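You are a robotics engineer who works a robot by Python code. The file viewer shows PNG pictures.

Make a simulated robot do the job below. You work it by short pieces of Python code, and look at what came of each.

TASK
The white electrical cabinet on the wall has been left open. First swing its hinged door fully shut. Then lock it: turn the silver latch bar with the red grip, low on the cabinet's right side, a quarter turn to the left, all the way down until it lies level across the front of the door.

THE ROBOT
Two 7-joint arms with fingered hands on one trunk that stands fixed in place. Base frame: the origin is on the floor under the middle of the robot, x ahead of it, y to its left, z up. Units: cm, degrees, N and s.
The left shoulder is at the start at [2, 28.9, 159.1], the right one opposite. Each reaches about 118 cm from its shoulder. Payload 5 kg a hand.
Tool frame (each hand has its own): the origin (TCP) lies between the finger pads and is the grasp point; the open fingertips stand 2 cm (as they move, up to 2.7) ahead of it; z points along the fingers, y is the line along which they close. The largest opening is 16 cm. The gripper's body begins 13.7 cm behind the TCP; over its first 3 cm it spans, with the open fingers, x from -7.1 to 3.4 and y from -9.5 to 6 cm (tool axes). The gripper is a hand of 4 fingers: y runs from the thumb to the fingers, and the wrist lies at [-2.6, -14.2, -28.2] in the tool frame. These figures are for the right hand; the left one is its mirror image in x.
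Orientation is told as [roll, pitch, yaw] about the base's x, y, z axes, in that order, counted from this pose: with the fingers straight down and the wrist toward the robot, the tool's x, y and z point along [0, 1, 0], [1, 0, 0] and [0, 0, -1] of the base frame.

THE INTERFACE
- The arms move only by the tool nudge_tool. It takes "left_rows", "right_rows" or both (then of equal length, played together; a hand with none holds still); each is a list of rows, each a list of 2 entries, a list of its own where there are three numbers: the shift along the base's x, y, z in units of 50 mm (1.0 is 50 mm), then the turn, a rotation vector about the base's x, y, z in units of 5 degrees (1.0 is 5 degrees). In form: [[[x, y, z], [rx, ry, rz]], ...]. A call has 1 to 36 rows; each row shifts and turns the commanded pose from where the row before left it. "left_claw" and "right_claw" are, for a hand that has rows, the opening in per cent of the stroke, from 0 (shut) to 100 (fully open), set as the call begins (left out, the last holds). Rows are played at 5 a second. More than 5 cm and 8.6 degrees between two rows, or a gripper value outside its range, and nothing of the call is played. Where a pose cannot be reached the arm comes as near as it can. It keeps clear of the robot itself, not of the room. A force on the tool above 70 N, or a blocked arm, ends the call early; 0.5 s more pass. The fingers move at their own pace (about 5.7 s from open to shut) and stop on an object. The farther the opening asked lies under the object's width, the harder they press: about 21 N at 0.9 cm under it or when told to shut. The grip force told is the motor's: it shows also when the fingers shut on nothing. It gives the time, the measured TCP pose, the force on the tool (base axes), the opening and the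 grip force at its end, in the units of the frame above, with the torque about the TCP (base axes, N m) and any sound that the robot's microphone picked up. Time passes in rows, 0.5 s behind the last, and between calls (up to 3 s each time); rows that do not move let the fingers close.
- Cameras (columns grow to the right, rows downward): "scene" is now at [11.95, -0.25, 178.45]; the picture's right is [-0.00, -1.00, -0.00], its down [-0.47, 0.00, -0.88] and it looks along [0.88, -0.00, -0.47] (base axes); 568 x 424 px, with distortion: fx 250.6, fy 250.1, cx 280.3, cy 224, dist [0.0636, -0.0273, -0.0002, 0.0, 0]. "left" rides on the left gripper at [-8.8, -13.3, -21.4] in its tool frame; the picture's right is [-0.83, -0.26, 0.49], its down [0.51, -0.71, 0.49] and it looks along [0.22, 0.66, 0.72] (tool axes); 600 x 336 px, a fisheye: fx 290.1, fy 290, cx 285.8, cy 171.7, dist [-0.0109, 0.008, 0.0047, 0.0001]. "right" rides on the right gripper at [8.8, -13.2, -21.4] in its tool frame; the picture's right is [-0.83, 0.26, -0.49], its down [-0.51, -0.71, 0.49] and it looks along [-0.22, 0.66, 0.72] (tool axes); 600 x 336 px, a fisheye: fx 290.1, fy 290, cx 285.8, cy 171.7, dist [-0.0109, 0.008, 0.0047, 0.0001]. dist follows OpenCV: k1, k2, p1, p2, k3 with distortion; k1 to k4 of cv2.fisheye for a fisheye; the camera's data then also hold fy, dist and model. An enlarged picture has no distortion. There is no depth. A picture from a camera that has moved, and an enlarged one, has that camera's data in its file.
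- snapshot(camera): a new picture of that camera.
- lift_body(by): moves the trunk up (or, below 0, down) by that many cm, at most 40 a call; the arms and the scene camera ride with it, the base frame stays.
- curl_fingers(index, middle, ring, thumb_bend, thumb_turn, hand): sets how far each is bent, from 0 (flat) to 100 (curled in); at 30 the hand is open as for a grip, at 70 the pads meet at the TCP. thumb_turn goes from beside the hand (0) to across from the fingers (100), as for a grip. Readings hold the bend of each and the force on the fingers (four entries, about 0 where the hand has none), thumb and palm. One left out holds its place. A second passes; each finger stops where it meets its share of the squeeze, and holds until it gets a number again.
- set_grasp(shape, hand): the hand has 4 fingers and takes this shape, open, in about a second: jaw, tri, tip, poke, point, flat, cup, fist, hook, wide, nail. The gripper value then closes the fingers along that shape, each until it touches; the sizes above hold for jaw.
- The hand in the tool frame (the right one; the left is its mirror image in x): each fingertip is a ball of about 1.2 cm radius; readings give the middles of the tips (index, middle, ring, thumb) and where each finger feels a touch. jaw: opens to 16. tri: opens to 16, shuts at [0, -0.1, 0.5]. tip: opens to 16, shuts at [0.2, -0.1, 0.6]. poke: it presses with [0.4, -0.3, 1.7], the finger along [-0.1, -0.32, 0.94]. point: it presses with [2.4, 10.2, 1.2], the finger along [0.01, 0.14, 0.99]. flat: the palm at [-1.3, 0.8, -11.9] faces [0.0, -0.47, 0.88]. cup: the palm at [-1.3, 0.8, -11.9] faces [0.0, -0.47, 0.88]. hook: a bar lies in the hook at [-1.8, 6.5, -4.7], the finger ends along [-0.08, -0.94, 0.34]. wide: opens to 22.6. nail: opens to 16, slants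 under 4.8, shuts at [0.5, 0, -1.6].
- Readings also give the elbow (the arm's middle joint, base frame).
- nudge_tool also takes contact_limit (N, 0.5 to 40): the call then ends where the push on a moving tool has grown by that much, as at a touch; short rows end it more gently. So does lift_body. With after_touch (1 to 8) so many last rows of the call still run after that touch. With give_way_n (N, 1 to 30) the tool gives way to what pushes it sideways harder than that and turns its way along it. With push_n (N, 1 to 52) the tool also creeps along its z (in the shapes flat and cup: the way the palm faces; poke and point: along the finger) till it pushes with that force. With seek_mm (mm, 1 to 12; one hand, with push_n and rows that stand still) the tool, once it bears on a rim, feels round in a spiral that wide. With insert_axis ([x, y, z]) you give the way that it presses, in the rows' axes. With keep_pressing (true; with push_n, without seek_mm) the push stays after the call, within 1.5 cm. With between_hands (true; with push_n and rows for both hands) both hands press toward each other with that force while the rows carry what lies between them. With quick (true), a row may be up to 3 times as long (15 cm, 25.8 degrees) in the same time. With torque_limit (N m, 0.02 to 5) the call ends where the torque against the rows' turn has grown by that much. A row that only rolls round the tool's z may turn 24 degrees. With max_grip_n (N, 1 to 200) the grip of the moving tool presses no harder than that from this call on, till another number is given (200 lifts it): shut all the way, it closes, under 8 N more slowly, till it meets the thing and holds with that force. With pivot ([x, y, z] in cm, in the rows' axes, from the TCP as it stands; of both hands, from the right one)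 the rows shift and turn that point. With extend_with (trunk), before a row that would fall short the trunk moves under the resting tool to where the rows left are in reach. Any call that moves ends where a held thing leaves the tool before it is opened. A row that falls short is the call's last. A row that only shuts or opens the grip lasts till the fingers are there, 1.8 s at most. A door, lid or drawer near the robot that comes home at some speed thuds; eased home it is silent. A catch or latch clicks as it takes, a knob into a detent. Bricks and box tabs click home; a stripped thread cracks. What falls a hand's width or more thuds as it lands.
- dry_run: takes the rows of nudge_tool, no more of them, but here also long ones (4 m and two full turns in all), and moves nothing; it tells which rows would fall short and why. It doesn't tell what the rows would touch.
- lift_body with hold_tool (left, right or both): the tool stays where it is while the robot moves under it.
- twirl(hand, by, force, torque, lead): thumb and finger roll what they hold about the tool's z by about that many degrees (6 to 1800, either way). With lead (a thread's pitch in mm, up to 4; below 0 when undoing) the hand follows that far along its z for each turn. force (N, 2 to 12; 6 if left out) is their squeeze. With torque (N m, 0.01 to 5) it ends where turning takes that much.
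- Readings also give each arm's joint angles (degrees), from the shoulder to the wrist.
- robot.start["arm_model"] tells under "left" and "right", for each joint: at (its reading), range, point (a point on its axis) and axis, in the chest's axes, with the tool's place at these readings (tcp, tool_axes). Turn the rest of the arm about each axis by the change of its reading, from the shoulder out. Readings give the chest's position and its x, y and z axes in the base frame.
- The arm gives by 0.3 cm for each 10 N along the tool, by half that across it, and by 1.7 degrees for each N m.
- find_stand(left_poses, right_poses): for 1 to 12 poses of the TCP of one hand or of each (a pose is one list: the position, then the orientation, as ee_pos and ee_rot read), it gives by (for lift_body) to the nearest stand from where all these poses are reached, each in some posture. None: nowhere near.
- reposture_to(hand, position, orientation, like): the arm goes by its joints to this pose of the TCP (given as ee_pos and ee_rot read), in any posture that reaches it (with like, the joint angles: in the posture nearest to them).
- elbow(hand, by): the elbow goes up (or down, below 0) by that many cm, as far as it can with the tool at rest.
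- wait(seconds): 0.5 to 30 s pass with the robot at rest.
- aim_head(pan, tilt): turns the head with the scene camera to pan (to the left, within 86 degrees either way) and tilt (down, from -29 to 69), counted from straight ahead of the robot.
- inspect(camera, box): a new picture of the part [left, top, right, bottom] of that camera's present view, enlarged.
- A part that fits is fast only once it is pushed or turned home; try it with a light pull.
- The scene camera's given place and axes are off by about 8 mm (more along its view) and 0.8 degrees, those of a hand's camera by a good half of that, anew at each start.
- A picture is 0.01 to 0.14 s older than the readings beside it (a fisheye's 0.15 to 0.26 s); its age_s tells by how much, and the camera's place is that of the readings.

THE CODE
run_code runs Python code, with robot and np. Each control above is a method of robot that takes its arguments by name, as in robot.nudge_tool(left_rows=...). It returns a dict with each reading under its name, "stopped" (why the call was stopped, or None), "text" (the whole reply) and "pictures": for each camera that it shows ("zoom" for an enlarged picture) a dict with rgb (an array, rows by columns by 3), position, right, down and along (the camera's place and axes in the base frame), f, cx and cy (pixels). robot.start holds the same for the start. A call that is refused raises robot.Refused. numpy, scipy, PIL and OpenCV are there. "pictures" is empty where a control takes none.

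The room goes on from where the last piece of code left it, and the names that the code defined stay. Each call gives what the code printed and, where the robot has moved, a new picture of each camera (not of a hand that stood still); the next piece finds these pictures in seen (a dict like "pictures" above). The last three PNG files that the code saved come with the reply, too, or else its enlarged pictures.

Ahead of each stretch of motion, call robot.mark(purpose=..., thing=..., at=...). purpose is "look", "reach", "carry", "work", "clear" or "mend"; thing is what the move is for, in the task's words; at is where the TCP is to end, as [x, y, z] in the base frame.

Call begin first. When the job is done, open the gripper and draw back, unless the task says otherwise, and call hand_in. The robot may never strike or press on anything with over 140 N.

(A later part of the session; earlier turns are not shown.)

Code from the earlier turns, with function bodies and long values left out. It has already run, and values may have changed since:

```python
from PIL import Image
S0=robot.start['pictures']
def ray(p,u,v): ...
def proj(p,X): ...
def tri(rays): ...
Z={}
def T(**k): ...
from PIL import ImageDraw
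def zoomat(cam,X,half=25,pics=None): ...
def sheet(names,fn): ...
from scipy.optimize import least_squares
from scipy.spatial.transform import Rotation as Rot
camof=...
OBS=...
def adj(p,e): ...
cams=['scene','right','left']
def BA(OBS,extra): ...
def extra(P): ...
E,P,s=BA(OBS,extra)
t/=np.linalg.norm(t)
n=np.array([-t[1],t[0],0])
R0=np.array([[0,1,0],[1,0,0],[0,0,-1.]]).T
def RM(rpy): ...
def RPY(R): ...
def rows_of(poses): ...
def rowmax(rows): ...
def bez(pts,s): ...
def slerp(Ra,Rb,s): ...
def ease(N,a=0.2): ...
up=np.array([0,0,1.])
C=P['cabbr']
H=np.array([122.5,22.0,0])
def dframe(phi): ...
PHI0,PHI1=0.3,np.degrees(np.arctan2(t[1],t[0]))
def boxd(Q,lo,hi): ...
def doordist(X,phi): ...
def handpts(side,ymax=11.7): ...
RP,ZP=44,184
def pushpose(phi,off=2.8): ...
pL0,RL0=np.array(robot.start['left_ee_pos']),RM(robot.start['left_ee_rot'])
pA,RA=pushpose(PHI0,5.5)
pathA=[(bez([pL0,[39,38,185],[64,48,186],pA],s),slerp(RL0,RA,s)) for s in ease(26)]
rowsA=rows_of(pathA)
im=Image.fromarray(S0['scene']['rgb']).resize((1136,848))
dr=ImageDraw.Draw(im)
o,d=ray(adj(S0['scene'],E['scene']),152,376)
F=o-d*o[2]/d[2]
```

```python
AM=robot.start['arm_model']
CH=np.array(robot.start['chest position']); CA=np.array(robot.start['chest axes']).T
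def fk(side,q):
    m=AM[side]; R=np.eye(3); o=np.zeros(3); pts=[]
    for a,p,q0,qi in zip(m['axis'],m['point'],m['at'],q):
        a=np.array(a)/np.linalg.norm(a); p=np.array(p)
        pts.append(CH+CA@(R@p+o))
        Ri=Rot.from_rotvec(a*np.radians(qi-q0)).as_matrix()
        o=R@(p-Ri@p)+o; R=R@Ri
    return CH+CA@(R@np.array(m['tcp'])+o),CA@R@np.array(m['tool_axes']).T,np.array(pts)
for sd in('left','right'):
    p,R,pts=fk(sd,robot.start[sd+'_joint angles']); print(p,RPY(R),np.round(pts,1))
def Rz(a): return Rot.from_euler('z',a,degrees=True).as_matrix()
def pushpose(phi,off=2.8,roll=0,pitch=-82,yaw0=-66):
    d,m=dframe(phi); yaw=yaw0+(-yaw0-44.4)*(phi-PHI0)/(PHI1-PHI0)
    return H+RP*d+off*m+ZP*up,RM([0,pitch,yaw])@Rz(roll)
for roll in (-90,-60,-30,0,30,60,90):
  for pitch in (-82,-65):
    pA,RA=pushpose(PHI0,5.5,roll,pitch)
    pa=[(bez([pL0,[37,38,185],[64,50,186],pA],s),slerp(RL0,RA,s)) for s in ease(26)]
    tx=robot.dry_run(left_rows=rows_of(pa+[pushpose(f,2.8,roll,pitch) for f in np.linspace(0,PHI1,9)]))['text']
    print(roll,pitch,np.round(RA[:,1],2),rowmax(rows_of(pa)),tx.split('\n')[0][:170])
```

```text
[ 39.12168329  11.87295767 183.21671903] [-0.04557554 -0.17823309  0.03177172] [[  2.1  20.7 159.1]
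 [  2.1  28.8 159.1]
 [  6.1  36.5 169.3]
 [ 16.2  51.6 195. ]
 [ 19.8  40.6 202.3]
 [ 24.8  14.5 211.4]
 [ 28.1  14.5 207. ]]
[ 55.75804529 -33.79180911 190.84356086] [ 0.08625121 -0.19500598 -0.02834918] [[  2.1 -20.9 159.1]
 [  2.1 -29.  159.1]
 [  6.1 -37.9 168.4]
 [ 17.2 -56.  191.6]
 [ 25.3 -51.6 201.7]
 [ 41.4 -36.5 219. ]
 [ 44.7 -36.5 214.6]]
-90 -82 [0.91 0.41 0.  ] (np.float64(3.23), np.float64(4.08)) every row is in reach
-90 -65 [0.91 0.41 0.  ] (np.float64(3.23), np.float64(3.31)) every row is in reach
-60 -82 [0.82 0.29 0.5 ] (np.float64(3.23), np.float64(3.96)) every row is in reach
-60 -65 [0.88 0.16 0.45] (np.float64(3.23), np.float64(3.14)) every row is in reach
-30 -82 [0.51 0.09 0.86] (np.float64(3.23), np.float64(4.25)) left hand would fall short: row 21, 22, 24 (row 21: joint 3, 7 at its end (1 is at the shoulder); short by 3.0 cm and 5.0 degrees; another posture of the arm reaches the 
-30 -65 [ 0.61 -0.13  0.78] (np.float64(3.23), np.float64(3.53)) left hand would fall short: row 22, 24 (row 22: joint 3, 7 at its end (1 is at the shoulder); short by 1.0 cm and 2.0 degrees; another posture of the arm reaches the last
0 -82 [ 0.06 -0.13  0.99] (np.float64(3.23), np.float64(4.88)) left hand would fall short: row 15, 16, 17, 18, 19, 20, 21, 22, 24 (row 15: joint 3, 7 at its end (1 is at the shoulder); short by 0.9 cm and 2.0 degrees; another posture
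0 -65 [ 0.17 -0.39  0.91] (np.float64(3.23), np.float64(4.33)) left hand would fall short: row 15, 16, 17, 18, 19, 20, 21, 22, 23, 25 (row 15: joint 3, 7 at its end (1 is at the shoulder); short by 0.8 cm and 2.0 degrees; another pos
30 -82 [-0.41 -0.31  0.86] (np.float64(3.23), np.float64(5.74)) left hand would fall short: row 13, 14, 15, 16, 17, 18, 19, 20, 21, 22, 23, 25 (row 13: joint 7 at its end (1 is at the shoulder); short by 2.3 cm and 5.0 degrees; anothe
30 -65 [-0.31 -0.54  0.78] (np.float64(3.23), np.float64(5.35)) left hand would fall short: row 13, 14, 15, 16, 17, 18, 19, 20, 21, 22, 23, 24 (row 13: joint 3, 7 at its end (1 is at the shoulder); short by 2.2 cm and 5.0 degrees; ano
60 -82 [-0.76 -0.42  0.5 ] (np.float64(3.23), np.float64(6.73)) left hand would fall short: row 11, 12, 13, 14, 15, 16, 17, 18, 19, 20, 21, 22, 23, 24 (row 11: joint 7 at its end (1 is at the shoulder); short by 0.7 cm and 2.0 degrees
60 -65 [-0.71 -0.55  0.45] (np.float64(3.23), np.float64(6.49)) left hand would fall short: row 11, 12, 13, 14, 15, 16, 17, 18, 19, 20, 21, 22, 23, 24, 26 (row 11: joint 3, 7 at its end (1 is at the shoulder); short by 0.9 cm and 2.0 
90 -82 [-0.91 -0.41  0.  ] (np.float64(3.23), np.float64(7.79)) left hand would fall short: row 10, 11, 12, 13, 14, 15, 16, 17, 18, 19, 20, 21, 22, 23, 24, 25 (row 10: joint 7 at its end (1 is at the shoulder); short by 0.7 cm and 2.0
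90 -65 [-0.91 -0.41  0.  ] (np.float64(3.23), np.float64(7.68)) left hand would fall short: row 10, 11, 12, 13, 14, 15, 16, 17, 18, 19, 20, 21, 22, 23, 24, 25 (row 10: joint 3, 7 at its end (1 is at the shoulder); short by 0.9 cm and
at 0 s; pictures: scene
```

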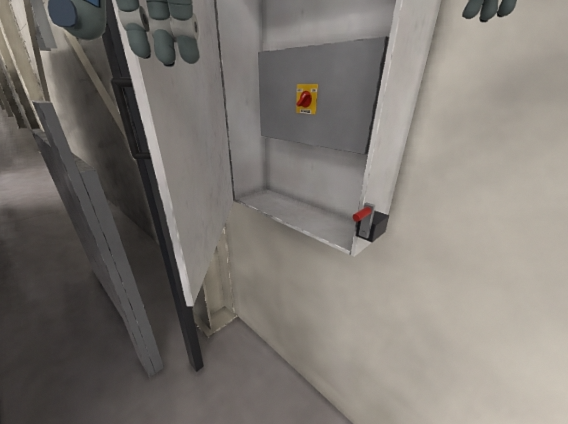

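```python
a=-n
PIV=C-3.13*t+11.89*up   # on the cabinet's front plane
RAD=7.2
def latchpose(th,roll,depth=7.3):
    Q=Rot.from_rotvec(n*np.radians(th)).as_matrix()
    return PIV+depth*n+Q@(RAD*up),Q@RM([0,-90,np.degrees(np.arctan2(a[1],a[0]))])@Rz(roll)
print(latchpose(0,0),latchpose(90,0))
pR0,RR0=np.array(robot.start['right_ee_pos']),RM(robot.start['right_ee_rot'])
for roll in range(-180,180,30):
    pB,RB=latchpose(0,roll)
    pb=[(bez([pR0,[48,-28,170],pB+22*n,pB],s),slerp(RR0,RB,min(1,s/.85))) for s in ease(24)]
    tx=robot.dry_run(right_rows=rows_of(pb+[latchpose(f,roll) for f in np.linspace(8,96,12)]))['text']
    print(roll,np.round(RB[:,1],2),rowmax(rows_of(pb)),tx.split('\n')[0][:230])
```

```text
(array([ 70.55253502, -22.12004648, 149.14958645]), array([[ 6.99860619e-01,  1.11022302e-16,  7.14279437e-01],
       [ 7.14279437e-01, -1.11022302e-16, -6.99860619e-01],
       [ 0.00000000e+00,  1.00000000e+00, -2.22044605e-16]])) (array([ 75.59153148, -16.97723454, 141.94958645]), array([[-1.27179979e-16,  6.99860619e-01,  7.14279437e-01],
       [ 2.31243268e-16,  7.14279437e-01, -6.99860619e-01],
       [-1.00000000e+00,  1.12623113e-16, -2.25352117e-16]]))
-180 [-0.  0. -1.] (np.float64(3.51), np.float64(9.13)) right hand would fall short: row 11, 12, 13, 14, 15, 16, 17, 18, 19, 20, 21, 22, 23, 24, 25, 26, 27, 28, 29, 30, 31, 32, 33, 34, 35, 36 (row 11: joint 6, 7 at its end (1 is at the shoulder); short by 2.5 cm and 8.0 degrees; the la
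-150 [ 0.35  0.36 -0.87] (np.float64(3.51), np.float64(7.92)) right hand would fall short: row 15, 16, 17, 18, 19, 20, 21, 22, 23, 25, 26, 27, 28, 29, 30, 31, 32, 33, 34, 35, 36 (row 15: joint 7 at its end (1 is at the shoulder); short by 1.1 cm and 4.0 degrees; another posture of the arm re
-120 [ 0.61  0.62 -0.5 ] (np.float64(3.51), np.float64(6.86)) right hand would fall short: row 28, 29, 30, 31, 32, 33, 34, 35, 36 (row 28: joint 2, 7 at its end (1 is at the shoulder); short by 0.7 cm and 6.0 degrees; another posture of the arm reaches the last pose; with extend_with the rob
-90 [0.7  0.71 0.  ] (np.float64(3.51), np.float64(6.04)) right hand would fall short: row 32, 33, 34, 35, 36 (row 32: joint 2, 7 at its end (1 is at the shoulder); short by 1.0 cm and 8.0 degrees; another posture of the arm reaches the last pose; with extend_with the robot looks for a p
-60 [0.61 0.62 0.5 ] (np.float64(3.51), np.float64(5.58)) right hand would fall short: row 36 (row 36: joint 2, 7 at its end (1 is at the shoulder); short by 0.9 cm and 9.0 degrees; another posture of the arm reaches the last pose; with extend_with the robot looks for a place from which 
-30 [0.35 0.36 0.87] (np.float64(3.51), np.float64(5.57)) right hand would fall short: row 18, 19 (row 18: joint 2, 6 at its end (1 is at the shoulder); short by 2.1 cm and 6.0 degrees; another posture of the arm reaches the last pose; with extend_with the robot looks for a place from wh
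0 [ 0. -0.  1.] (np.float64(3.51), np.float64(6.02)) right hand would fall short: row 16, 17, 18, 19 (row 16: joint 2, 6 at its end (1 is at the shoulder); short by 0.5 cm and 2.0 degrees; another posture of the arm reaches the last pose; with extend_with the robot looks for a place
30 [-0.35 -0.36  0.87] (np.float64(3.51), np.float64(6.83)) right hand would fall short: row 16, 17, 18, 19 (row 16: joint 2, 6 at its end (1 is at the shoulder); short by 1.2 cm and 4.0 degrees; another posture of the arm reaches the last pose; with extend_with the robot looks for a place
60 [-0.61 -0.62  0.5 ] (np.float64(3.51), np.float64(7.88)) right hand would fall short: row 16, 17, 18, 19 (row 16: joint 2, 6 at its end (1 is at the shoulder); short by 0.4 cm and 2.0 degrees; another posture of the arm reaches the last pose; with extend_with the robot looks for a place
90 [-0.7  -0.71  0.  ] (np.float64(3.51), np.float64(9.08)) right hand would fall short: row 26, 27, 28, 29, 30, 31, 32, 33, 34, 35, 36 (row 26: joint 2, 6 at its end (1 is at the shoulder); short by 0.6 cm and 4.0 degrees; another posture of the arm reaches the last pose; with extend_with
120 [-0.61 -0.62 -0.5 ] (np.float64(3.51), np.float64(10.35)) right hand would fall short: row 10, 11, 29, 30, 31, 32, 33, 34, 35, 36 (row 10: joint 4 at its end (1 is at the shoulder); short by 1.5 cm and 5.0 degrees; another posture of the arm reaches the last pose; with extend_with the ro
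150 [-0.35 -0.36 -0.87] (np.float64(3.51), np.float64(10.4)) right hand would fall short: row 9, 10, 11, 12, 13, 14, 15, 16, 17, 18, 19, 20, 21, 22, 23, 24, 25, 26, 27, 28, 29, 30, 31, 32, 33, 34, 35, 36 (row 9: joint 6, 7 at its end (1 is at the shoulder); short by 3.2 cm and 11.0 degrees;
at 0 s; pictures: scene
```

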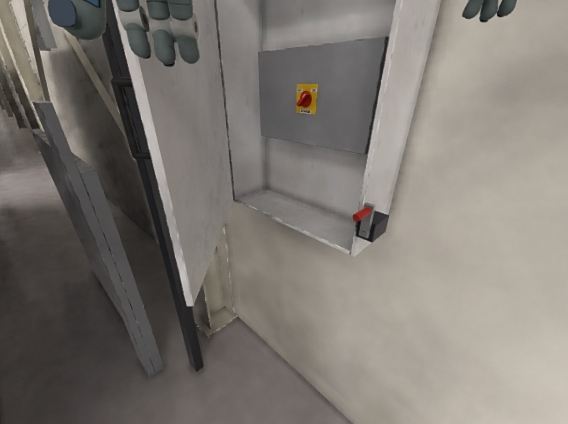

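```python
RP,ZP=44,184
def pp(phi,off=2.8): return pushpose(phi,off,-90,-82,-78)
pA,RA=pp(PHI0,5.5)
ss=ease(28)
pathA=[(bez([pL0,[34,38,186],[70,52,188],pA],s),slerp(RL0,RA,s)) for s in ss]
for i,(p,R) in list(enumerate(pathA))[::2]: print(np.round(p,1),np.round(RPY(R)),doordist(p+handpts('left',max(7,11.7-i*.28))@R.T,PHI0),np.round(p+R@[2.6,-14.2,-28.2]))
rowsA=rows_of(pathA); print(rowmax(rowsA))
print(robot.dry_run(left_rows=rowsA+rows_of([pathA[-1]]+[pp(f) for f in np.linspace(0,PHI1+1,8)]))['text'])
```

```text
[ 40.   11.7 182.8] [ 0.  0. -0.] (np.float64(4.9), np.float64(9.3)) [ 26.  14. 211.]
[ 39.7  13.  183. ] [-1. -0.  0.] (np.float64(5.7), np.float64(9.4)) [ 25.  16. 211.]
[ 39.3  16.6 183.4] [-5. -0.  1.] (np.float64(6.7), np.float64(9.7)) [ 25.  22. 211.]
[ 39.8  22.2 184.1] [-12.  -1.   2.] (np.float64(6.7), np.float64(9.8)) [ 25.  30. 211.]
[ 41.7  27.7 184.8] [-19.  -2.   3.] (np.float64(5.8), np.float64(8.5)) [ 26.  39. 210.]
[ 44.9  32.4 185.4] [-26.  -2.   4.] (np.float64(7.8), np.float64(6.9)) [ 29.  46. 209.]
[ 49.   36.1 185.8] [-34.  -2.   5.] (np.float64(11.0), np.float64(6.8)) [ 33.  53. 207.]
[ 53.8  38.6 186.1] [-41.  -2.   6.] (np.float64(13.2), np.float64(8.5)) [ 37.  57. 205.]
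[ 58.9  40.  186.2] [-48.  -2.   7.] (np.float64(13.9), np.float64(9.3)) [ 41.  61. 203.]
[ 64.1  40.  186.2] [-56.  -2.   8.] (np.float64(13.5), np.float64(8.9)) [ 46.  62. 199.]
[ 69.   38.6 185.9] [-63.  -2.   9.] (np.float64(12.1), np.float64(7.1)) [ 50.  62. 196.]
[ 73.3  35.6 185.4] [-70.  -1.  10.] (np.float64(9.1), np.float64(3.7)) [ 54.  60. 192.]
[ 76.5  31.5 184.7] [-77.  -1.  11.] (np.float64(5.2), np.float64(3.3)) [ 57.  56. 188.]
[ 78.   28.4 184.2] [-81.  -0.  12.] (np.float64(2.1), np.float64(0.7)) [ 58.  53. 186.]
[ 78.5  27.3 184. ] [-82.  -0.  12.] (np.float64(1.0), np.float64(0.5)) [ 59.  52. 185.]
(np.float64(3.06), np.float64(3.69))
every row is in reach
left fingertips at the last pose, as now bent (base frame): [[96.7, -1.7, 185.2], [96.6, -1.4, 182.2], [95.9, -0.7, 179.4], [83.8, -14.8, 184.1]]
at 0 s; pictures: scene
```

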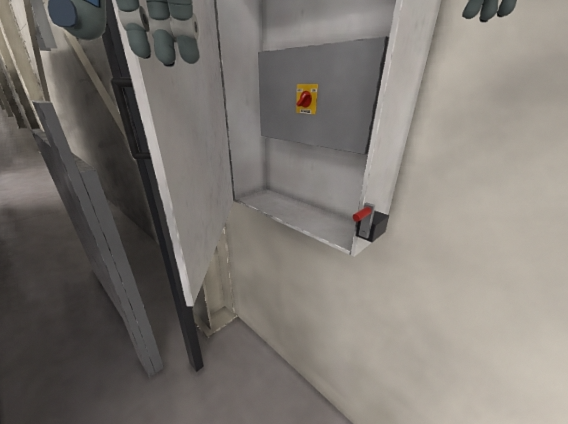

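```python
RP,ZP=43,188
def pp(phi,off=2.8): return pushpose(phi,off,-90,-84,-82)
pA,RA=pp(PHI0,5.5)
pathA=[(bez([pL0,[34,38,186],[70,50,190],pA],s),slerp(RL0,RA,s)) for s in ss]
cl=np.array([doordist(p+handpts('left',max(7,11.7-i*.28))@R.T,PHI0) for i,(p,R) in enumerate(pathA)]); print(cl.T)
rowsA=rows_of(pathA)
tx=robot.dry_run(left_rows=rowsA+rows_of([pathA[-1]]+[pp(f) for f in np.linspace(0,PHI1+1,8)]))['text']; print(tx)
if tx.startswith('every') and cl[:,1].min()>3:
    robot.mark(purpose='reach',thing='cabinet door',at=pA.round(1).tolist())
    r=robot.nudge_tool(left_rows=rowsA,left_claw=0); print(r['text'])
```

```text
[[ 4.9  5.2  5.7  6.2  6.6  6.9  6.7  6.1  5.7  6.1  7.2  8.7 10.3 11.5
  12.4 13.  13.3 13.2 13.  12.5 11.7 10.5  9.   7.1  5.3  3.8  2.6  1.8
   1.5]
 [ 9.3  9.4  9.4  9.5  9.7  9.9  9.8  9.3  8.5  7.8  7.   6.7  7.1  8.
   8.9  9.5  9.8  9.9  9.6  8.7  7.8  6.3  4.4  3.5  4.4  3.2  2.   1.8
   1.8]]
every row is in reach
left fingertips at the last pose, as now bent (base frame): [[97.4, -0.9, 189.3], [97.3, -0.7, 186.3], [96.7, 0.0, 183.4], [84.5, -14.1, 188.2]]
at 0 s; pictures: scene
```

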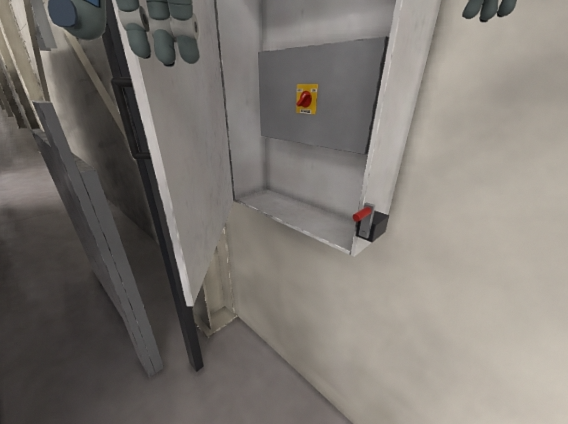

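```python
RP,ZP=42,189
pA,RA=pp(PHI0,5.5)
pathA=[(bez([pL0,[34,38,186],[71,50,191],pA],s),slerp(RL0,RA,s)) for s in ss]
cl=np.array([doordist(p+handpts('left',max(7,11.7-i*.28))@R.T,PHI0) for i,(p,R) in enumerate(pathA)]); print(cl.min(0))
rowsA=rows_of(pathA)
tx=robot.dry_run(left_rows=rowsA+rows_of([pathA[-1]]+[pp(f) for f in np.linspace(0,PHI1+1,8)]))['text']; print(tx)
if tx.startswith('every') and cl[:,1].min()>2.5:
    robot.mark(purpose='reach',thing='cabinet door',at=pA.round(1).tolist())
    r=robot.nudge_tool(left_rows=rowsA,left_claw=0); print(r['text'])
```

```text
[1.5 2.9]
every row is in reach
left fingertips at the last pose, as now bent (base frame): [[98.1, -0.2, 190.2], [98.0, 0.0, 187.2], [97.4, 0.7, 184.4], [85.2, -13.3, 189.1]]
t: 7.3
left_ee_pos: [80.24, 27.55, 189.07]
left_ee_rot: [-83.7, 0.0, 8.2]
left_wrist_force: [-0.3, -0.1, -0.4]
left_wrist_torque: [0.01, 0.04, 0.0]
left_gripper_width: 0.02
left_grasp_force: 2.7
left_shape: jaw
left_bend: [70.0, 71.0, 71.0, 70.0, 100.0]
left_finger forces: [0.1, 0.0, 0.0, 0.0, 0.1, 0.0]
left_fingertips: [[-0.94, 0.88, 0.61], [1.89, 0.68, 0.49], [4.88, 0.93, -0.06], [-0.01, -1.21, 0.47]]
left_joint angles: [119.4, 57.9, 87.4, 79.0, 139.6, 36.0, -128.0]
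left_elbow: [25.22, 64.85, 172.35]
right_ee_pos: [56.55, -33.6, 190.48]
right_ee_rot: [-0.1, 0.1, 0.0]
right_wrist_force: [0.2, 0.6, 0.1]
right_wrist_torque: [0.01, -0.01, 0.0]
right_gripper_width: 15.95
right_grasp_force: 0.0
right_shape: jaw
right_bend: [30.0, 30.0, 30.0, 30.0, 97.0]
right_finger forces: [0.0, 0.0, 0.0, 0.1, 0.0, 0.0]
right_fingertips: [[1.12, 9.02, 0.56], [-1.89, 9.22, 0.56], [-4.8, 9.29, -0.07], [0.03, -9.24, 0.35]]
right_joint angles: [157.0, 41.4, 73.2, 76.5, 110.6, 98.5, -146.6]
right_elbow: [16.63, -55.72, 191.69]
left joints allow a turn about the tool's z of: [30.0, -70.0]
trunk travel left (down, up): [-59.2, 9.8]
chest position: [1.04, 0.19, 158.96]
chest axes: [[1.0, 0.0, -0.0067], [0.0, 1.0, -0.0007], [0.0067, 0.0007, 1.0]]
head pan, tilt: [-0.3, 27.8]
at 7 s; pictures: scene, right, left
```

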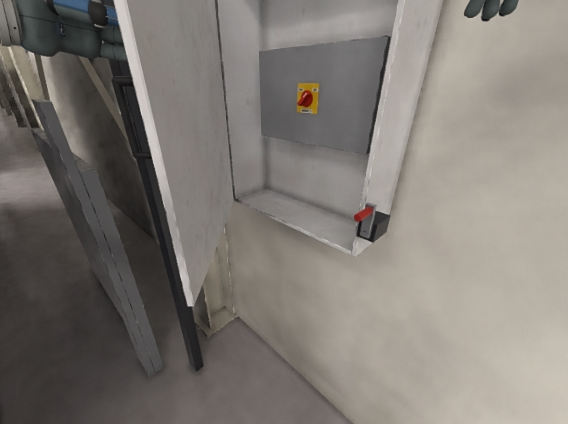

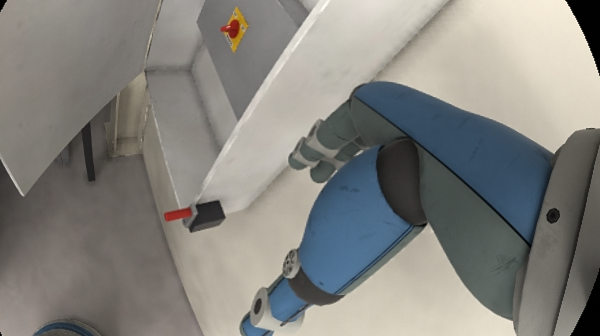

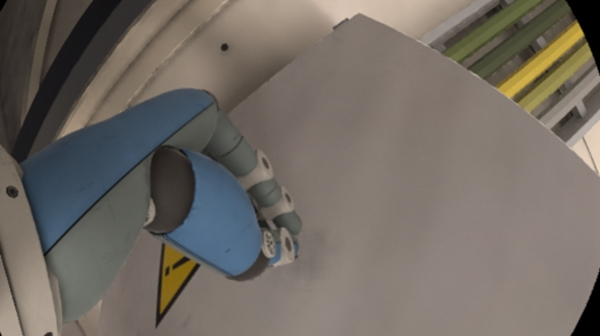

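```python
def brief(r,sides=('left','right')):
    print('t',r['t'],'stopped',r['stopped'])
    for sd in sides:
        print(sd,*[f"{k}={r[sd+'_'+k]}" for k in('ee_pos','ee_rot','wrist_force','wrist_torque','gripper_width','grasp_force','finger forces','joint angles','elbow')])
    print([l for l in r['text'].split('\n') if not l.startswith(('left_','right_','t:','chest','head','trunk'))])
L=2.7+RP*np.radians(PHI1-4-PHI0)
def along(sv):
    return pp(PHI0,5.5-sv) if sv<2.7 else pp(PHI0+np.degrees((sv-2.7)/RP))
pathP=[along(L*s) for s in ease(30,0.25)]
rowsP=rows_of(pathP); print(rowmax(rowsP))
robot.mark(purpose='work',thing='cabinet door',at=pp(PHI1)[0].round(1).tolist())
r=robot.nudge_tool(left_rows=rowsP); brief(r); print(pathP[-1][0])
```

```text
(np.float64(1.47), np.float64(1.66))
t 14.6 stopped None
left ee_pos=[89.04, -3.74, 189.12] ee_rot=[-84.0, 0.1, 42.2] wrist_force=[-0.5, 0.1, 0.5] wrist_torque=[0.03, -0.01, -0.02] gripper_width=0.02 grasp_force=2.2 finger forces=[0.0, 0.1, 0.1, 0.1, 0.1, 0.0] joint angles=[162.6, -23.2, 0.9, 86.6, 162.4, -13.1, -54.7] elbow=[17.24, 11.11, 197.24]
right ee_pos=[56.6, -33.85, 190.47] ee_rot=[0.0, 0.1, 0.0] wrist_force=[0.4, -0.1, 0.1] wrist_torque=[0.0, 0.0, 0.0] gripper_width=15.95 grasp_force=0.1 finger forces=[0.1, 0.0, 0.0, 0.0, 0.0, 0.0] joint angles=[157.0, 41.1, 73.3, 76.4, 110.6, 98.5, -146.4] elbow=[17.01, -55.82, 191.64]
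["left joints allow a turn about the tool's z of: [0.0, -110.0]"]
[ 89.22636574  -3.78187857 189.        ]
at 15 s; pictures: scene, right, left
```

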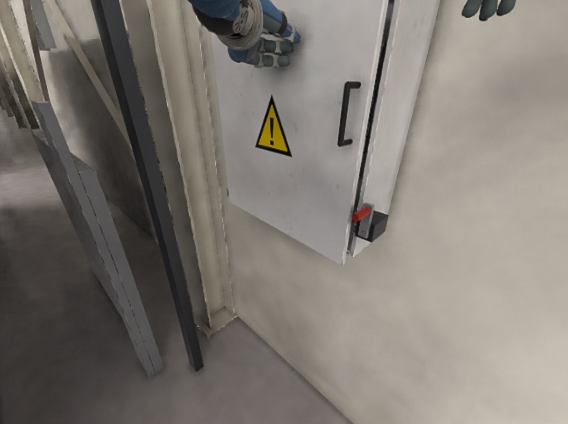

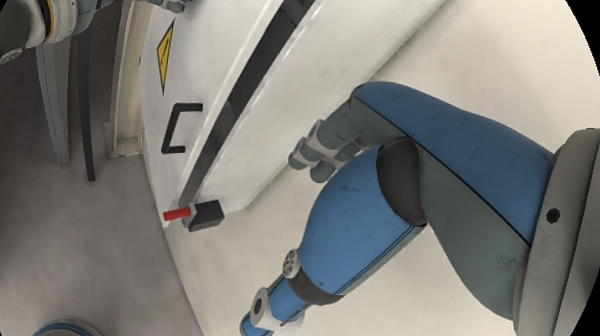

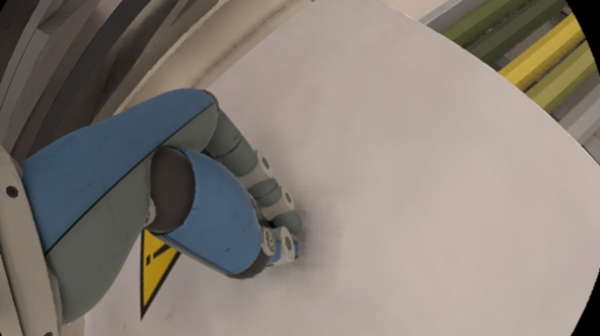

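```python
rowsQ=[[(a*0.3/5).tolist(),[0,0,0]] for _ in range(15)]
tx=robot.dry_run(left_rows=rowsQ)['text']; print(tx)
if tx.startswith('every'):
    r=robot.nudge_tool(left_rows=rowsQ,contact_limit=8); brief(r); print((np.array(r['left_ee_pos'])-C)@n, r['left_fingertips'])
    S1={c:robot.snapshot(camera=c)['pictures'][c] for c in ('scene','right')}
    Z['e_s']=zoomat('scene',PIV,42,S1); Z['e_r']=zoomat('right',PIV,50,S1); Z['e_r2']=zoomat('right',C+55*up,45,S1); sheet(['e_s','e_r','e_r2'],'e.png')
```

```text
every row is in reach
left fingertips at the last pose, as now bent (base frame): [[93.3, -6.6, 190.2], [92.9, -6.5, 187.2], [92.5, -5.7, 184.3], [91.5, -7.8, 189.1]]
t 18.2 stopped stopped in row 15 (left hand): the force on the tool changed by as much as was asked; the commanded pose now lies on the row's line, as far along as the tool got
left ee_pos=[91.51, -5.74, 189.17] ee_rot=[-83.9, 0.2, 42.3] wrist_force=[-4.7, 3.4, 0.6] wrist_torque=[-0.04, -0.04, 0.02] gripper_width=0.02 grasp_force=3.0 finger forces=[8.4, 0.1, 0.1, 0.0, 0.0, 0.1] joint angles=[158.8, -24.5, -0.1, 80.2, 162.1, -9.9, -53.2] elbow=[19.98, 10.39, 195.83]
right ee_pos=[56.53, -33.96, 190.41] ee_rot=[0.1, 0.1, -0.1] wrist_force=[0.6, 0.0, -0.2] wrist_torque=[0.04, 0.01, 0.0] gripper_width=15.95 grasp_force=0.1 finger forces=[0.0, 0.0, 0.0, 0.1, 0.1, 0.0] joint angles=[156.9, 41.1, 73.2, 76.4, 110.6, 98.5, -146.5] elbow=[17.01, -55.82, 191.64]
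["left joints allow a turn about the tool's z of: [0.0, -90.0]", 'heard: click', "stopped in row 15 (left hand): the force on the tool changed by as much as was asked; the commanded pose now lies on the row's line, as far along as the tool got"]
3.7942631913441778 [[-1.01, 0.71, 0.62], [1.95, 0.75, 0.59], [4.88, 0.93, -0.06], [0.14, -1.13, 0.42]]
at 18 s; pictures: scene, left, e.png
```

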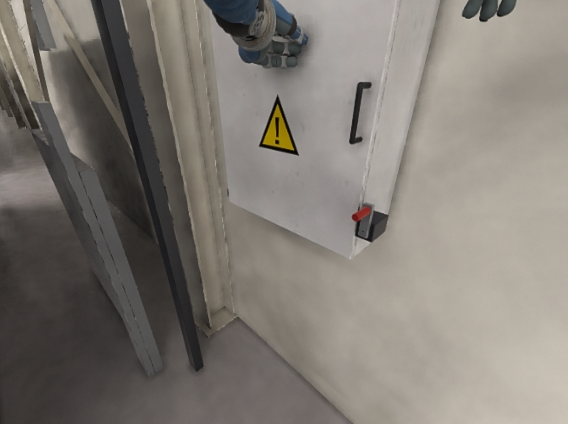

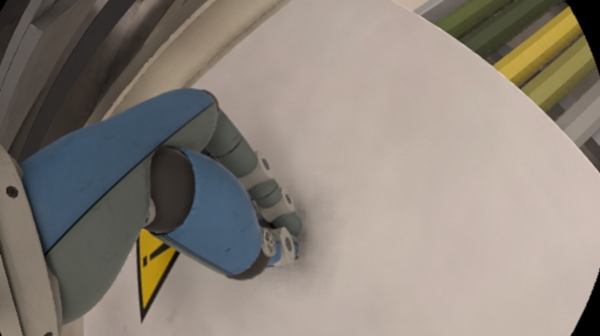

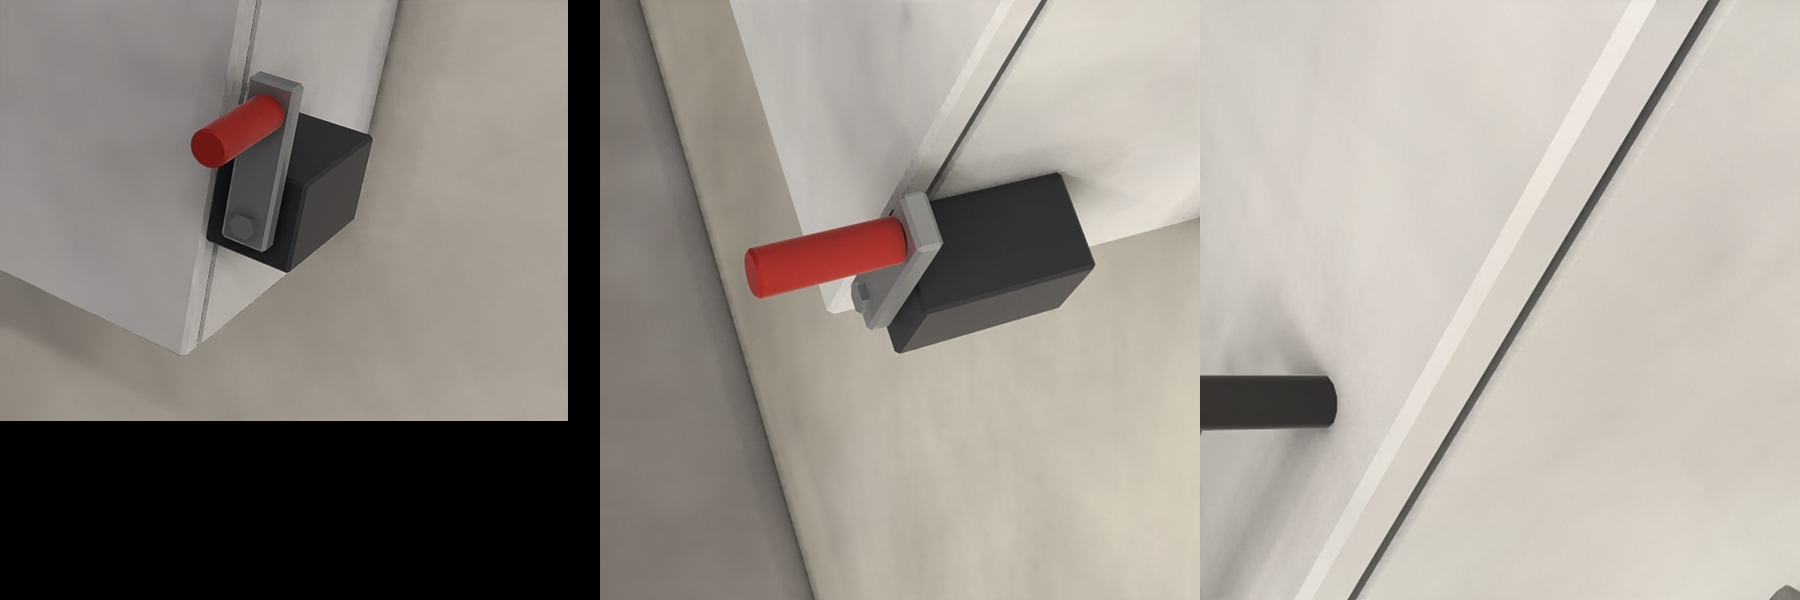

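```python
print(r['head pan, tilt'],r['chest position'])
pR0,RR0=np.array(r['right_ee_pos']),RM(r['right_ee_rot'])
def lp(th,roll,depth=7.0):
    p,R=latchpose(th,roll,depth); return p+0.3*R[:,0],R
def cabdist(X):
    Q=np.stack([(X-C)@t,(X-C)@n,X[:,2]],1)
    return [round(float(boxd(Q,lo,hi).min()),1) for lo,hi in [([0,-22,130],[66,2,220]),([3,2,164],[8,8.5,180.5]),([-6,-7,139],[0,4,151.5]),([-4.2,3,148],[-2,9.8,150.3]),([-200,-50,0],[200,-18,300])]]
for roll in (-30,-40,-50):
    pB,RB=lp(0,roll,13)
    pb=[(bez([pR0,[57,-32,172],pB+9*n-4*t+3*up,pB],s),slerp(RR0,RB,s)) for s in ease(22)]
    tx=robot.dry_run(right_rows=rows_of(pb+[lp(0,roll)]+[lp(f,roll) for f in np.linspace(8.5,94,11)]+[lp(94,roll,13),(lp(94,roll,19)[0]-8*t,lp(94,roll)[1])]))['text']
    print(roll,rowmax(rows_of(pb)),np.min([cabdist(p+handpts('right')@R.T) for p,R in pb],0),tx.split('\n')[0][:230])
```

```text
[-0.3, 27.8] [1.0, -0.38, 158.91]
-30 (np.float64(3.32), np.float64(5.16)) [ 7.3  4.1  7.2  1.4 13. ] right hand would fall short: row 19, 20, 21, 22, 23 (row 19: joint 2, 6 at its end (1 is at the shoulder); short by 0.9 cm and 3.0 degrees; another posture of the arm reaches the last pose; with extend_with the robot looks for a p
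-40 (np.float64(3.33), np.float64(5.12)) [ 7.3  4.   7.2  1.4 13. ] right hand would fall short: row 20, 21, 22 (row 20: joint 2, 6 at its end (1 is at the shoulder); short by 0.4 cm and 2.0 degrees; another posture of the arm reaches the last pose; with extend_with the robot looks for a place fro
-50 (np.float64(3.33), np.float64(5.12)) [ 7.3  4.   7.2  1.4 13. ] every row is in reach
at 18 s; pictures: scene
```

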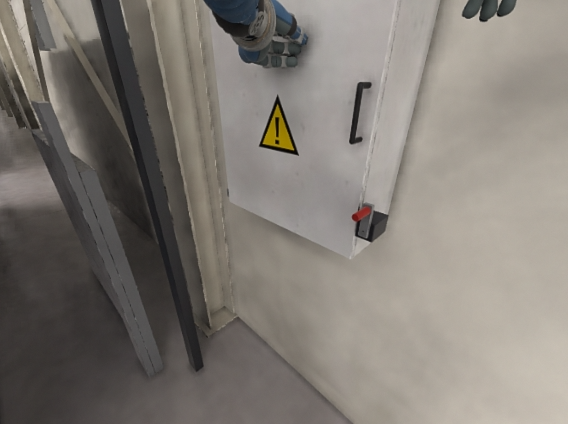

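```python
def ik(side,p,R,q0,w=0.02):
    rg=np.array(AM[side]['range']); q0=np.clip(q0,rg[:,0]+.01,rg[:,1]-.01)
    def f(q):
        pp_,RR,_=fk(side,q)
        return np.r_[pp_+[.8,0,-.4]-p,np.degrees(Rot.from_matrix(RR@R.T).as_rotvec())*.5,(q-q0)*w]
    s=least_squares(f,q0,bounds=(rg[:,0],rg[:,1])); return s.x,np.linalg.norm(s.fun[:6])
roll=-50
pB,RB=lp(0,roll,13)
pb=[(bez([pR0,[57,-32,172],pB+9*n-4*t+3*up,pB],s),slerp(RR0,RB,s)) for s in ease(22)]
q=np.array(r['right_joint angles'])
Lp=fk('left',r['left_joint angles'])[2]
def seg(A): return np.vstack([np.linspace(A[1],A[3],10),np.linspace(A[3],A[5],10)])
for i,(p,R) in enumerate(pb+[lp(0,roll)]+[lp(f,roll) for f in np.linspace(8.5,94,11)]):
    q,e=ik('right',p,R,q); A=fk('right',q)[2]
    if i%2==0: print(i,np.round(q),round(e,2),'elbow',np.round(A[3]),'wrist',np.round(A[5]),cabdist(seg(A))[::4],round(np.linalg.norm(seg(A)[:,None]-seg(Lp)[None],axis=2).min()))
for roll in (-45,-55,-60):
    pB_,RB_=lp(0,roll,13)
    pb_=[(bez([pR0,[57,-32,172],pB_+9*n-4*t+3*up,pB_],s),slerp(RR0,RB_,s)) for s in ease(22)]
    print(roll,robot.dry_run(right_rows=rows_of(pb_+[lp(0,roll)]+[lp(f,roll) for f in np.linspace(8.5,94,11)]+[lp(94,roll,13)]))['text'][:200])
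```

```text
0 [ 157.   41.   73.   76.  111.   99. -147.] 0.0 elbow [ 17. -56. 192.] wrist [ 42. -37. 219.] [37.3, 35.9] 52
2 [ 157.   43.   73.   80.  109.   97. -145.] 0.01 elbow [ 17. -57. 191.] wrist [ 41. -36. 217.] [37.7, 37.1] 50
4 [ 158.   46.   72.   93.  103.   92. -140.] 0.01 elbow [ 16. -59. 190.] wrist [ 39. -32. 212.] [38.9, 38.7] 45
6 [ 158.   48.   70.  110.   93.   88. -131.] 0.02 elbow [ 15. -60. 189.] wrist [ 36. -27. 203.] [40.9, 38.2] 37
8 [ 157.   47.   67.  123.   82.   86. -120.] 0.02 elbow [ 16. -59. 189.] wrist [ 33. -22. 194.] [43.1, 38.1] 31
10 [ 154.   41.   64.  133.   69.   88. -107.] 0.02 elbow [ 19. -56. 191.] wrist [ 32. -17. 184.] [45.4, 38.4] 28
12 [148.  30.  60. 140.  57.  95. -94.] 0.02 elbow [ 25. -49. 192.] wrist [ 31. -12. 174.] [47.1, 39.3] 29
14 [141.  18.  54. 141.  47. 105. -84.] 0.02 elbow [ 31. -40. 192.] wrist [ 31.  -9. 165.] [45.8, 41.2] 34
16 [134.   7.  47. 138.  40. 115. -78.] 0.01 elbow [ 36. -32. 189.] wrist [ 32.  -7. 156.] [41.6, 43.5] 35
18 [134. -10.  34. 133.  42. 115. -66.] 0.03 elbow [ 35. -19. 187.] wrist [ 34.  -6. 148.] [41.3, 52.5] 28
20 [132. -20.  25. 129.  44. 115. -60.] 0.01 elbow [ 35. -13. 185.] wrist [ 36.  -7. 144.] [42.8, 57.3] 23
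22 [131. -22.  22. 128.  44. 115. -58.] 0.0 elbow [ 35. -11. 183.] wrist [ 37.  -7. 142.] [42.9, 58.5] 22
24 [133. -21.  15. 126.  37. 104. -64.] 0.01 elbow [ 35. -12. 185.] wrist [ 41. -11. 144.] [37.4, 53.8] 22
26 [139. -23.  15. 126.  35.  88. -78.] 0.02 elbow [ 31. -11. 188.] wrist [ 42. -11. 148.] [36.9, 53.8] 21
28 [143. -23.  16. 124.  36.  73. -94.] 0.02 elbow [ 29. -11. 190.] wrist [ 43.  -9. 151.] [36.2, 53.8] 20
30 [ 145.  -23.   18.  120.   40.   59. -112.] 0.02 elbow [ 28. -11. 191.] wrist [ 45.  -7. 153.] [35.2, 53.8] 20
32 [ 145.  -23.   19.  115.   51.   48. -136.] 0.04 elbow [ 28. -11. 191.] wrist [ 48.  -5. 154.] [34.4, 53.8] 20
34 [ 143.  -23.   20.  110.   69.   42. -165.] 0.05 elbow [ 29. -10. 190.] wrist [ 50.  -2. 155.] [33.9, 53.8] 20
-45 every row is in reach
right fingertips at the last pose, as now bent (base frame): [[75.1, -9.6, 133.9], [76.8, -8.0, 135.8], [77.9, -5.9, 137.6], [67.1, -17.5, 148.5]]
-55 right hand would fall short: row 35 (row 35: joint 2, 7 at its end (1 is at the shoulder); short by 6.1 cm and 1.0 degrees; another posture of the arm reaches the last pose; with extend_with the robot
-60 right hand would fall short: row 34, 35 (row 34: joint 2, 7 at its end (1 is at the shoulder); short by 0.6 cm and 7.0 degrees; another posture of the arm reaches the last pose; with extend_with the r
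at 18 s; pictures: scene
```

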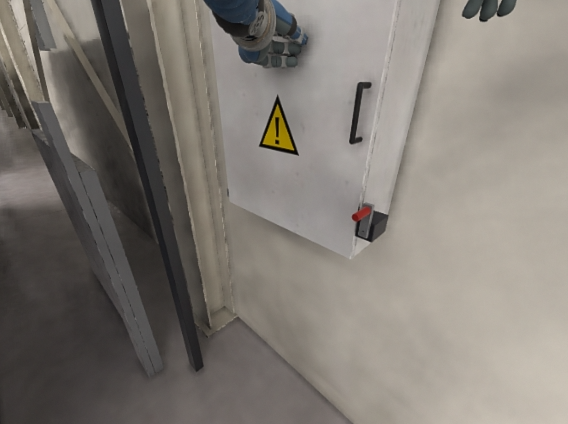

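```python
def swivel_elbow(side,p,R,psi):
    A=fk(side,AM[side]['at'])[2]; S=A[1]; l1=np.linalg.norm(A[3]-A[1]); l2=np.linalg.norm(A[5]-A[3])
    W=p-[.8,0,-.4]+R@np.array([-2.6 if side=='right' else 2.6,-14.2,-28.2]); D=np.linalg.norm(W-S); u=(W-S)/D
    x=(l1**2-l2**2+D**2)/(2*D); h=np.sqrt(max(0,l1**2-x**2)); dn=-up+u*u[2]; dn/=np.linalg.norm(dn); out=np.cross(dn,u)*(1 if side=='right' else -1)
    return S+x*u+h*(np.cos(np.radians(psi))*dn+np.sin(np.radians(psi))*out)
def ik_sw(side,p,R,psi,q0):
    El=swivel_elbow(side,p,R,psi)
    def f(q):
        pp_,RR,A=fk(side,q)
        return np.r_[pp_+[.8,0,-.4]-p,np.degrees(Rot.from_matrix(RR@R.T).as_rotvec())*.5,(A[3]-El)*.2]
    s=least_squares(f,q0,method='lm'); return (s.x+180)%360-180,np.linalg.norm(s.fun[:6])
for roll in (0,-45,-90):
  for psi in (0,30,60,90):
    q=np.array([30,20,30,110,90,60,0.]); o=[]
    for p,R in (lp(0,roll,13),lp(0,roll),lp(45,roll),lp(90,roll)):
        q,e=ik_sw('right',p,R,psi,q); o.append(np.round(q).astype(int).tolist())
    print(roll,psi,*o)
```

```text
0 0 [19, -13, -33, -90, -123, -68, 78] [22, -11, -26, -87, -122, -64, 82] [20, -10, -25, -96, -96, -38, 24] [24, -11, -24, -100, -49, -48, -53]
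0 30 [33, 2, -54, -90, -100, -89, 70] [33, 5, -48, -87, -99, -84, 74] [32, 8, -46, -96, -78, -62, 26] [36, 7, -44, -100, -42, -65, -33]
0 60 [51, 10, -78, -90, 100, 111, -110] [51, 14, -74, -87, 103, 105, -105] [51, 19, -72, -96, 119, 83, -146] [55, 19, -69, -100, 150, 79, 168]
0 90 [71, 10, -104, -90, -54, -131, 80] [71, 15, -102, -87, -52, -125, 85] [73, 20, -101, -96, -41, -102, 49] [78, 21, -98, -100, -14, -88, 10]
-45 0 [14, -9, -31, -107, 88, 43, -165] [17, -8, -23, -105, 92, 36, -164] [27, -12, -23, -105, 137, 53, 119] [37, -18, -23, -94, 140, 81, 82]
-45 30 [29, 9, -51, -107, 103, 68, -162] [29, 11, -44, -105, 106, 61, -159] [39, 7, -42, -105, 144, 69, 141] [48, 0, -42, -94, 158, 93, 102]
-45 60 [50, 19, -75, -108, -62, -91, 27] [49, 24, -70, -105, -60, -84, 31] [58, 20, -66, -105, -25, -82, -17] [65, 12, -66, -94, 0, -97, -56]
-45 90 [74, 20, -103, -108, -42, -111, 43] [74, 26, -100, -105, -42, -103, 46] [82, 24, -95, -105, -10, -90, 6] [86, 16, -93, -94, 21, -93, -33]
-90 0 [-158, -167, 151, -116, -46, -61, -64] [-155, -170, 159, -113, -38, -57, -67] [-139, -161, 159, -98, -39, -86, -103] [-133, -156, 159, -76, -52, -102, -128]
-90 30 [-143, 174, 134, -116, -39, -79, -43] [-143, 170, 141, -113, -33, -72, -44] [-129, -180, 140, -98, -20, -98, -83] [-123, -171, 138, -76, -24, -114, -112]
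-90 60 [54, 28, 113, 134, -26, 102, 155] [52, 33, 119, 132, -23, 93, 156] [64, 21, 118, 116, 3, 111, 121] [67, 9, 115, 94, 9, 126, 90]
-90 90 [84, 31, 84, 134, -9, 111, -177] [84, 38, 85, 132, -9, 101, -177] [90, 27, 90, 116, 26, 104, 148] [88, 13, 89, 94, 41, 116, 114]
at 18 s; pictures: none, as the robot has not moved
```

```python
pc,Rc,Ac=fk('left',r['left_joint angles']); print(pc,RPY(Rc),Ac[3])
for roll in (30,0,-30,-60):
  for psi in (20,40,60):
    q=np.array([35,10,125,115,-80,75,-140.]); o=[]
    for p,R in (lp(0,roll,13),lp(0,roll),lp(45,roll),lp(90,roll)):
        q,e=ik_sw('right',p,R,psi,q); o.append(np.round(q).astype(int).tolist())
    print(roll,psi,*o)
```

```text
[ 90.4696374   -5.35383393 189.9122994 ] [-8.41654703e+01  4.91755959e-02  4.22879693e+01] [ 20.0469093   10.2660083  195.77745353]
30 20 [28, -2, 133, 96, -110, 98, -91] [29, 0, 138, 94, -107, 94, -87] [23, 5, 139, 103, -100, 67, -126] [20, 8, 142, 113, -68, 54, 177]
30 40 [39, 6, 119, 96, -98, 113, -95] [40, 9, 123, 94, -94, 109, -90] [34, 15, 124, 103, -87, 84, -127] [31, 19, 127, 113, -61, 70, -174]
30 60 [53, 11, 103, 96, -86, 128, -96] [53, 15, 106, 94, -81, 124, -89] [49, 21, 106, 103, -75, 100, -124] [47, 27, 109, 113, -53, 85, -165]
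0 20 [21, 4, 134, 108, -106, 79, -118] [22, 6, 140, 106, -103, 74, -114] [20, 8, 142, 115, -76, 56, -167] [24, 7, 143, 119, -41, 67, 133]
0 40 [34, 14, 119, 108, -95, 96, -121] [34, 16, 125, 106, -92, 91, -116] [32, 19, 127, 115, -69, 72, -162] [36, 19, 129, 119, -36, 78, 148]
0 60 [49, 19, 102, 108, -83, 112, -121] [48, 23, 107, 106, -80, 107, -115] [48, 27, 109, 115, -60, 88, -154] [51, 27, 112, 119, -29, 88, 163]
-30 20 [17, 9, 136, 120, -89, 64, -153] [18, 10, 143, 118, -86, 58, -150] [23, 8, 144, 122, -47, 62, 146] [32, 2, 144, 116, -30, 88, 103]
-30 40 [31, 19, 121, 120, -81, 82, -151] [30, 22, 128, 118, -78, 76, -147] [35, 20, 131, 122, -43, 75, 160] [43, 14, 131, 116, -20, 95, 119]
-30 60 [47, 26, 104, 120, -72, 100, -147] [46, 30, 110, 118, -69, 93, -142] [51, 29, 113, 122, -37, 87, 174] [58, 23, 115, 116, -8, 100, 136]
-60 20 [18, 9, 138, 130, -62, 64, 163] [18, 11, 146, 128, -56, 57, 163] [31, 4, 146, 123, -31, 83, 112] [40, -3, 144, 107, -30, 106, 78]
-60 40 [31, 21, 125, 130, -58, 80, 173] [30, 24, 132, 128, -54, 73, 175] [42, 17, 133, 123, -23, 91, 128] [51, 8, 131, 107, -13, 112, 95]
-60 60 [49, 29, 108, 130, -51, 95, -177] [46, 34, 114, 128, -48, 87, -173] [57, 27, 117, 123, -13, 97, 145] [64, 16, 115, 107, 5, 114, 113]
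at 18 s; pictures: none, as the robot has not moved
```

```python
q=np.array(robot.start['left_joint angles'])
for p,R in pathA: q,e=ik('left',p,R,q)
print('model check',np.round(q))
def Ry(x): return Rot.from_euler('y',x,degrees=True).as_matrix()
def Rx(x): return Rot.from_euler('x',x,degrees=True).as_matrix()
def lq(th,roll,beta,depth=7.6,back=0):
    p,R=latchpose(th,roll,depth); R=R@Ry(beta)
    return p-R@np.array([-0.3,0,0.4+back]),R
for beta in (25,35,45):
  for roll in (0,-25,-50):
    pB,RB=lq(0,roll,beta,back=5.5)
    pb=[(bez([pR0,[57,-36,172],pB-7*RB[:,2]+2*up,pB],s),slerp(RR0,RB,s)) for s in ease(16)]
    q=np.array(r['right_joint angles']); o=[]
    for i,(p,R) in enumerate(pb+[lq(f,roll,beta) for f in np.linspace(0,92,9)]):
        q,e=ik('right',p,R,q)
        if i in(16,21,25): o+=[np.round(q).astype(int).tolist(),np.round(fk('right',q)[2][3]).astype(int).tolist()]
    print(beta,roll,np.round(RB[:,2],2),*o)
```

```text
model check [ 119.   57.   88.   78.  140.   36. -129.]
25 0 [ 0.94 -0.33 -0.  ] [133, -23, 15, 131, 49, 115, 5] [34, -11, 184] [139, -23, 9, 129, 25, 91, -34] [32, -11, 188] [149, -23, 14, 120, 34, 43, -79] [26, -11, 192]
25 -25 [ 0.92 -0.36 -0.18] [135, -23, 13, 138, 36, 115, -14] [33, -11, 186] [151, -23, 11, 129, 23, 62, -53] [25, -11, 193] [149, -23, 16, 108, 75, 27, -137] [26, -11, 192]
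25 -50 [ 0.84 -0.44 -0.32] [127, 25, 41, 143, 4, 106, -90] [37, -46, 182] [139, 14, 41, 121, 45, 64, -130] [33, -38, 190] [140, -15, 27, 101, 90, 49, -172] [32, -16, 190]
35 0 [ 0.99 -0.16 -0.  ] [81, 42, 60, 131, -62, 115, -81] [37, -57, 152] [102, 44, 63, 132, -13, 85, -106] [36, -58, 165] [116, 30, 63, 118, 39, 74, -143] [39, -49, 175]
35 -25 [ 0.95 -0.2  -0.24] [116, 33, 35, 143, -26, 114, -75] [38, -52, 174] [137, 24, 38, 129, 21, 67, -100] [33, -45, 188] [136, 4, 38, 103, 80, 52, -160] [35, -30, 190]
35 -50 [ 0.84 -0.31 -0.44] [125, 41, 48, 144, 1, 90, -98] [33, -56, 178] [136, 23, 48, 118, 54, 61, -139] [33, -44, 188] [134, -6, 36, 97, 90, 61, -172] [36, -23, 188]
45 0 [ 1.    0.01 -0.  ] [92, 46, 47, 132, -62, 110, -67] [35, -59, 158] [119, 44, 47, 133, -10, 73, -89] [33, -58, 173] [135, 21, 42, 115, 53, 49, -130] [34, -43, 188]
45 -25 [ 0.95 -0.04 -0.3 ] [105, 56, 50, 144, -39, 87, -84] [29, -65, 164] [131, 38, 49, 127, 27, 59, -114] [31, -54, 181] [129, 14, 50, 97, 84, 62, -169] [38, -37, 185]
45 -50 [ 0.82 -0.17 -0.54] [123, 56, 56, 144, 4, 70, -105] [26, -64, 173] [133, 28, 53, 114, 64, 58, -148] [33, -48, 185] [127, 2, 47, 91, 90, 73, -172] [40, -28, 184]
at 18 s; pictures: none, as the robot has not moved
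```

```python
GP=np.array([-0.3,0,0.75])
def lq(th,roll,beta,depth=7.5,back=0):
    p,R=latchpose(th,roll,depth); R=R@Ry(beta)
    return p-R@(GP+[0,0,back]),R
def reachpath(roll,beta,N):
    pB,RB=lq(0,roll,beta,back=5)
    return [(bez([pR0,[62,-42,168],pB-3*RB[:,2]-4*t+1*up,pB],s),slerp(RR0,RB,s)) for s in ease(N)]
rg=np.array(AM['right']['range'])
for beta in (35,40):
  for roll in (-5,-12,-20):
    pb=reachpath(roll,beta,20)
    full=pb+[lq(f,roll,beta) for f in np.linspace(0,94,12)]+[lq(94,roll,beta,back=b) for b in(5,10,15)]
    q=np.array(r['right_joint angles']); o=[]; mg=[]
    for i,(p,R) in enumerate(full):
        q,e=ik('right',p,R,q); mg.append(np.minimum(q-rg[:,0],rg[:,1]-q))
        if i in(20,32,35): o+=[np.round(q).astype(int).tolist(),np.round(fk('right',q)[2][3]).astype(int).tolist()]
    print(beta,roll,*o,np.min(mg,0).round(),np.min([cabdist(p+handpts('right',7)@R.T) for p,R in pb],0),rowmax(rows_of(pb)),robot.dry_run(right_rows=rows_of(full))['text'].split('\n')[0][:120])
```

```text
35 -5 [87, 42, 55, 133, -56, 115, -82] [37, -57, 156] [121, 25, 59, 114, 49, 71, -147] [39, -45, 179] [128, 16, 68, 116, 62, 80, -145] [38, -38, 185] [13. 39. 74.  0. 53.  0. 25.] [ 9.8 10.4  5.2  1.5 14.6] (np.float64(3.91), np.float64(5.46)) right hand would fall short: row 10, 11, 12, 13, 14, 15, 16, 17, 18, 35 (row 10: joint 4 at its end (1 is at the shoulde
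35 -12 [97, 41, 49, 137, -47, 115, -82] [38, -56, 161] [127, 19, 52, 110, 59, 65, -151] [38, -41, 183] [133, 10, 62, 109, 72, 73, -151] [36, -34, 188] [13. 33. 74.  0. 53.  0. 21.] [ 9.4 10.   5.1  1.5 14.5] (np.float64(3.88), np.float64(5.2)) right hand would fall short: row 10, 11, 12, 13, 14, 15, 16, 17, 18, 35 (row 10: joint 4 at its end (1 is at the shoulde
35 -20 [108, 37, 41, 141, -35, 115, -79] [38, -54, 168] [133, 10, 44, 105, 73, 58, -157] [36, -34, 188] [139, 2, 54, 102, 86, 66, -160] [33, -28, 191] [13. 25. 74.  0. 53.  0. 12.] [ 8.7  9.8  5.   1.4 14.5] (np.float64(3.85), np.float64(4.94)) right hand would fall short: row 11, 12, 13, 14, 15, 16, 17, 18, 32, 35 (row 11: joint 4 at its end (1 is at the shoulde
40 -5 [95, 42, 46, 135, -54, 114, -73] [37, -57, 160] [133, 18, 45, 112, 58, 56, -140] [36, -41, 187] [141, 12, 55, 113, 74, 62, -143] [31, -35, 192] [13. 35. 74.  0. 53.  1. 25.] [ 9.9 10.6  4.8  1.7 14.4] (np.float64(3.91), np.float64(5.43)) right hand would fall short: row 10, 11, 12, 13, 14, 15, 16, 17, 18, 34, 35 (row 10: joint 4 at its end (1 is at the sho
40 -12 [99, 45, 46, 138, -49, 109, -77] [35, -59, 162] [132, 16, 47, 108, 67, 57, -151] [36, -39, 186] [139, 9, 57, 106, 81, 65, -153] [33, -33, 191] [13. 32. 74.  0. 53.  6. 19.] [ 9.2 10.1  4.6  1.6 14.4] (np.float64(3.88), np.float64(5.16)) right hand would fall short: row 11, 12, 13, 14, 15, 16, 17, 18, 35 (row 11: joint 4 at its end (1 is at the shoulder); 
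40 -20 [104, 48, 47, 142, -41, 102, -82] [34, -60, 164] [130, 13, 48, 102, 76, 60, -162] [37, -37, 186] [136, 5, 58, 98, 88, 69, -164] [35, -30, 190] [13. 28. 74.  0. 53. 13.  8.] [ 8.5  9.8  4.6  1.5 14.4] (np.float64(3.84), np.float64(4.87)) right hand would fall short: row 11, 12, 13, 14, 15, 16, 17, 18, 32, 35 (row 11: joint 4 at its end (1 is at the shoulde
at 18 s; pictures: scene
```

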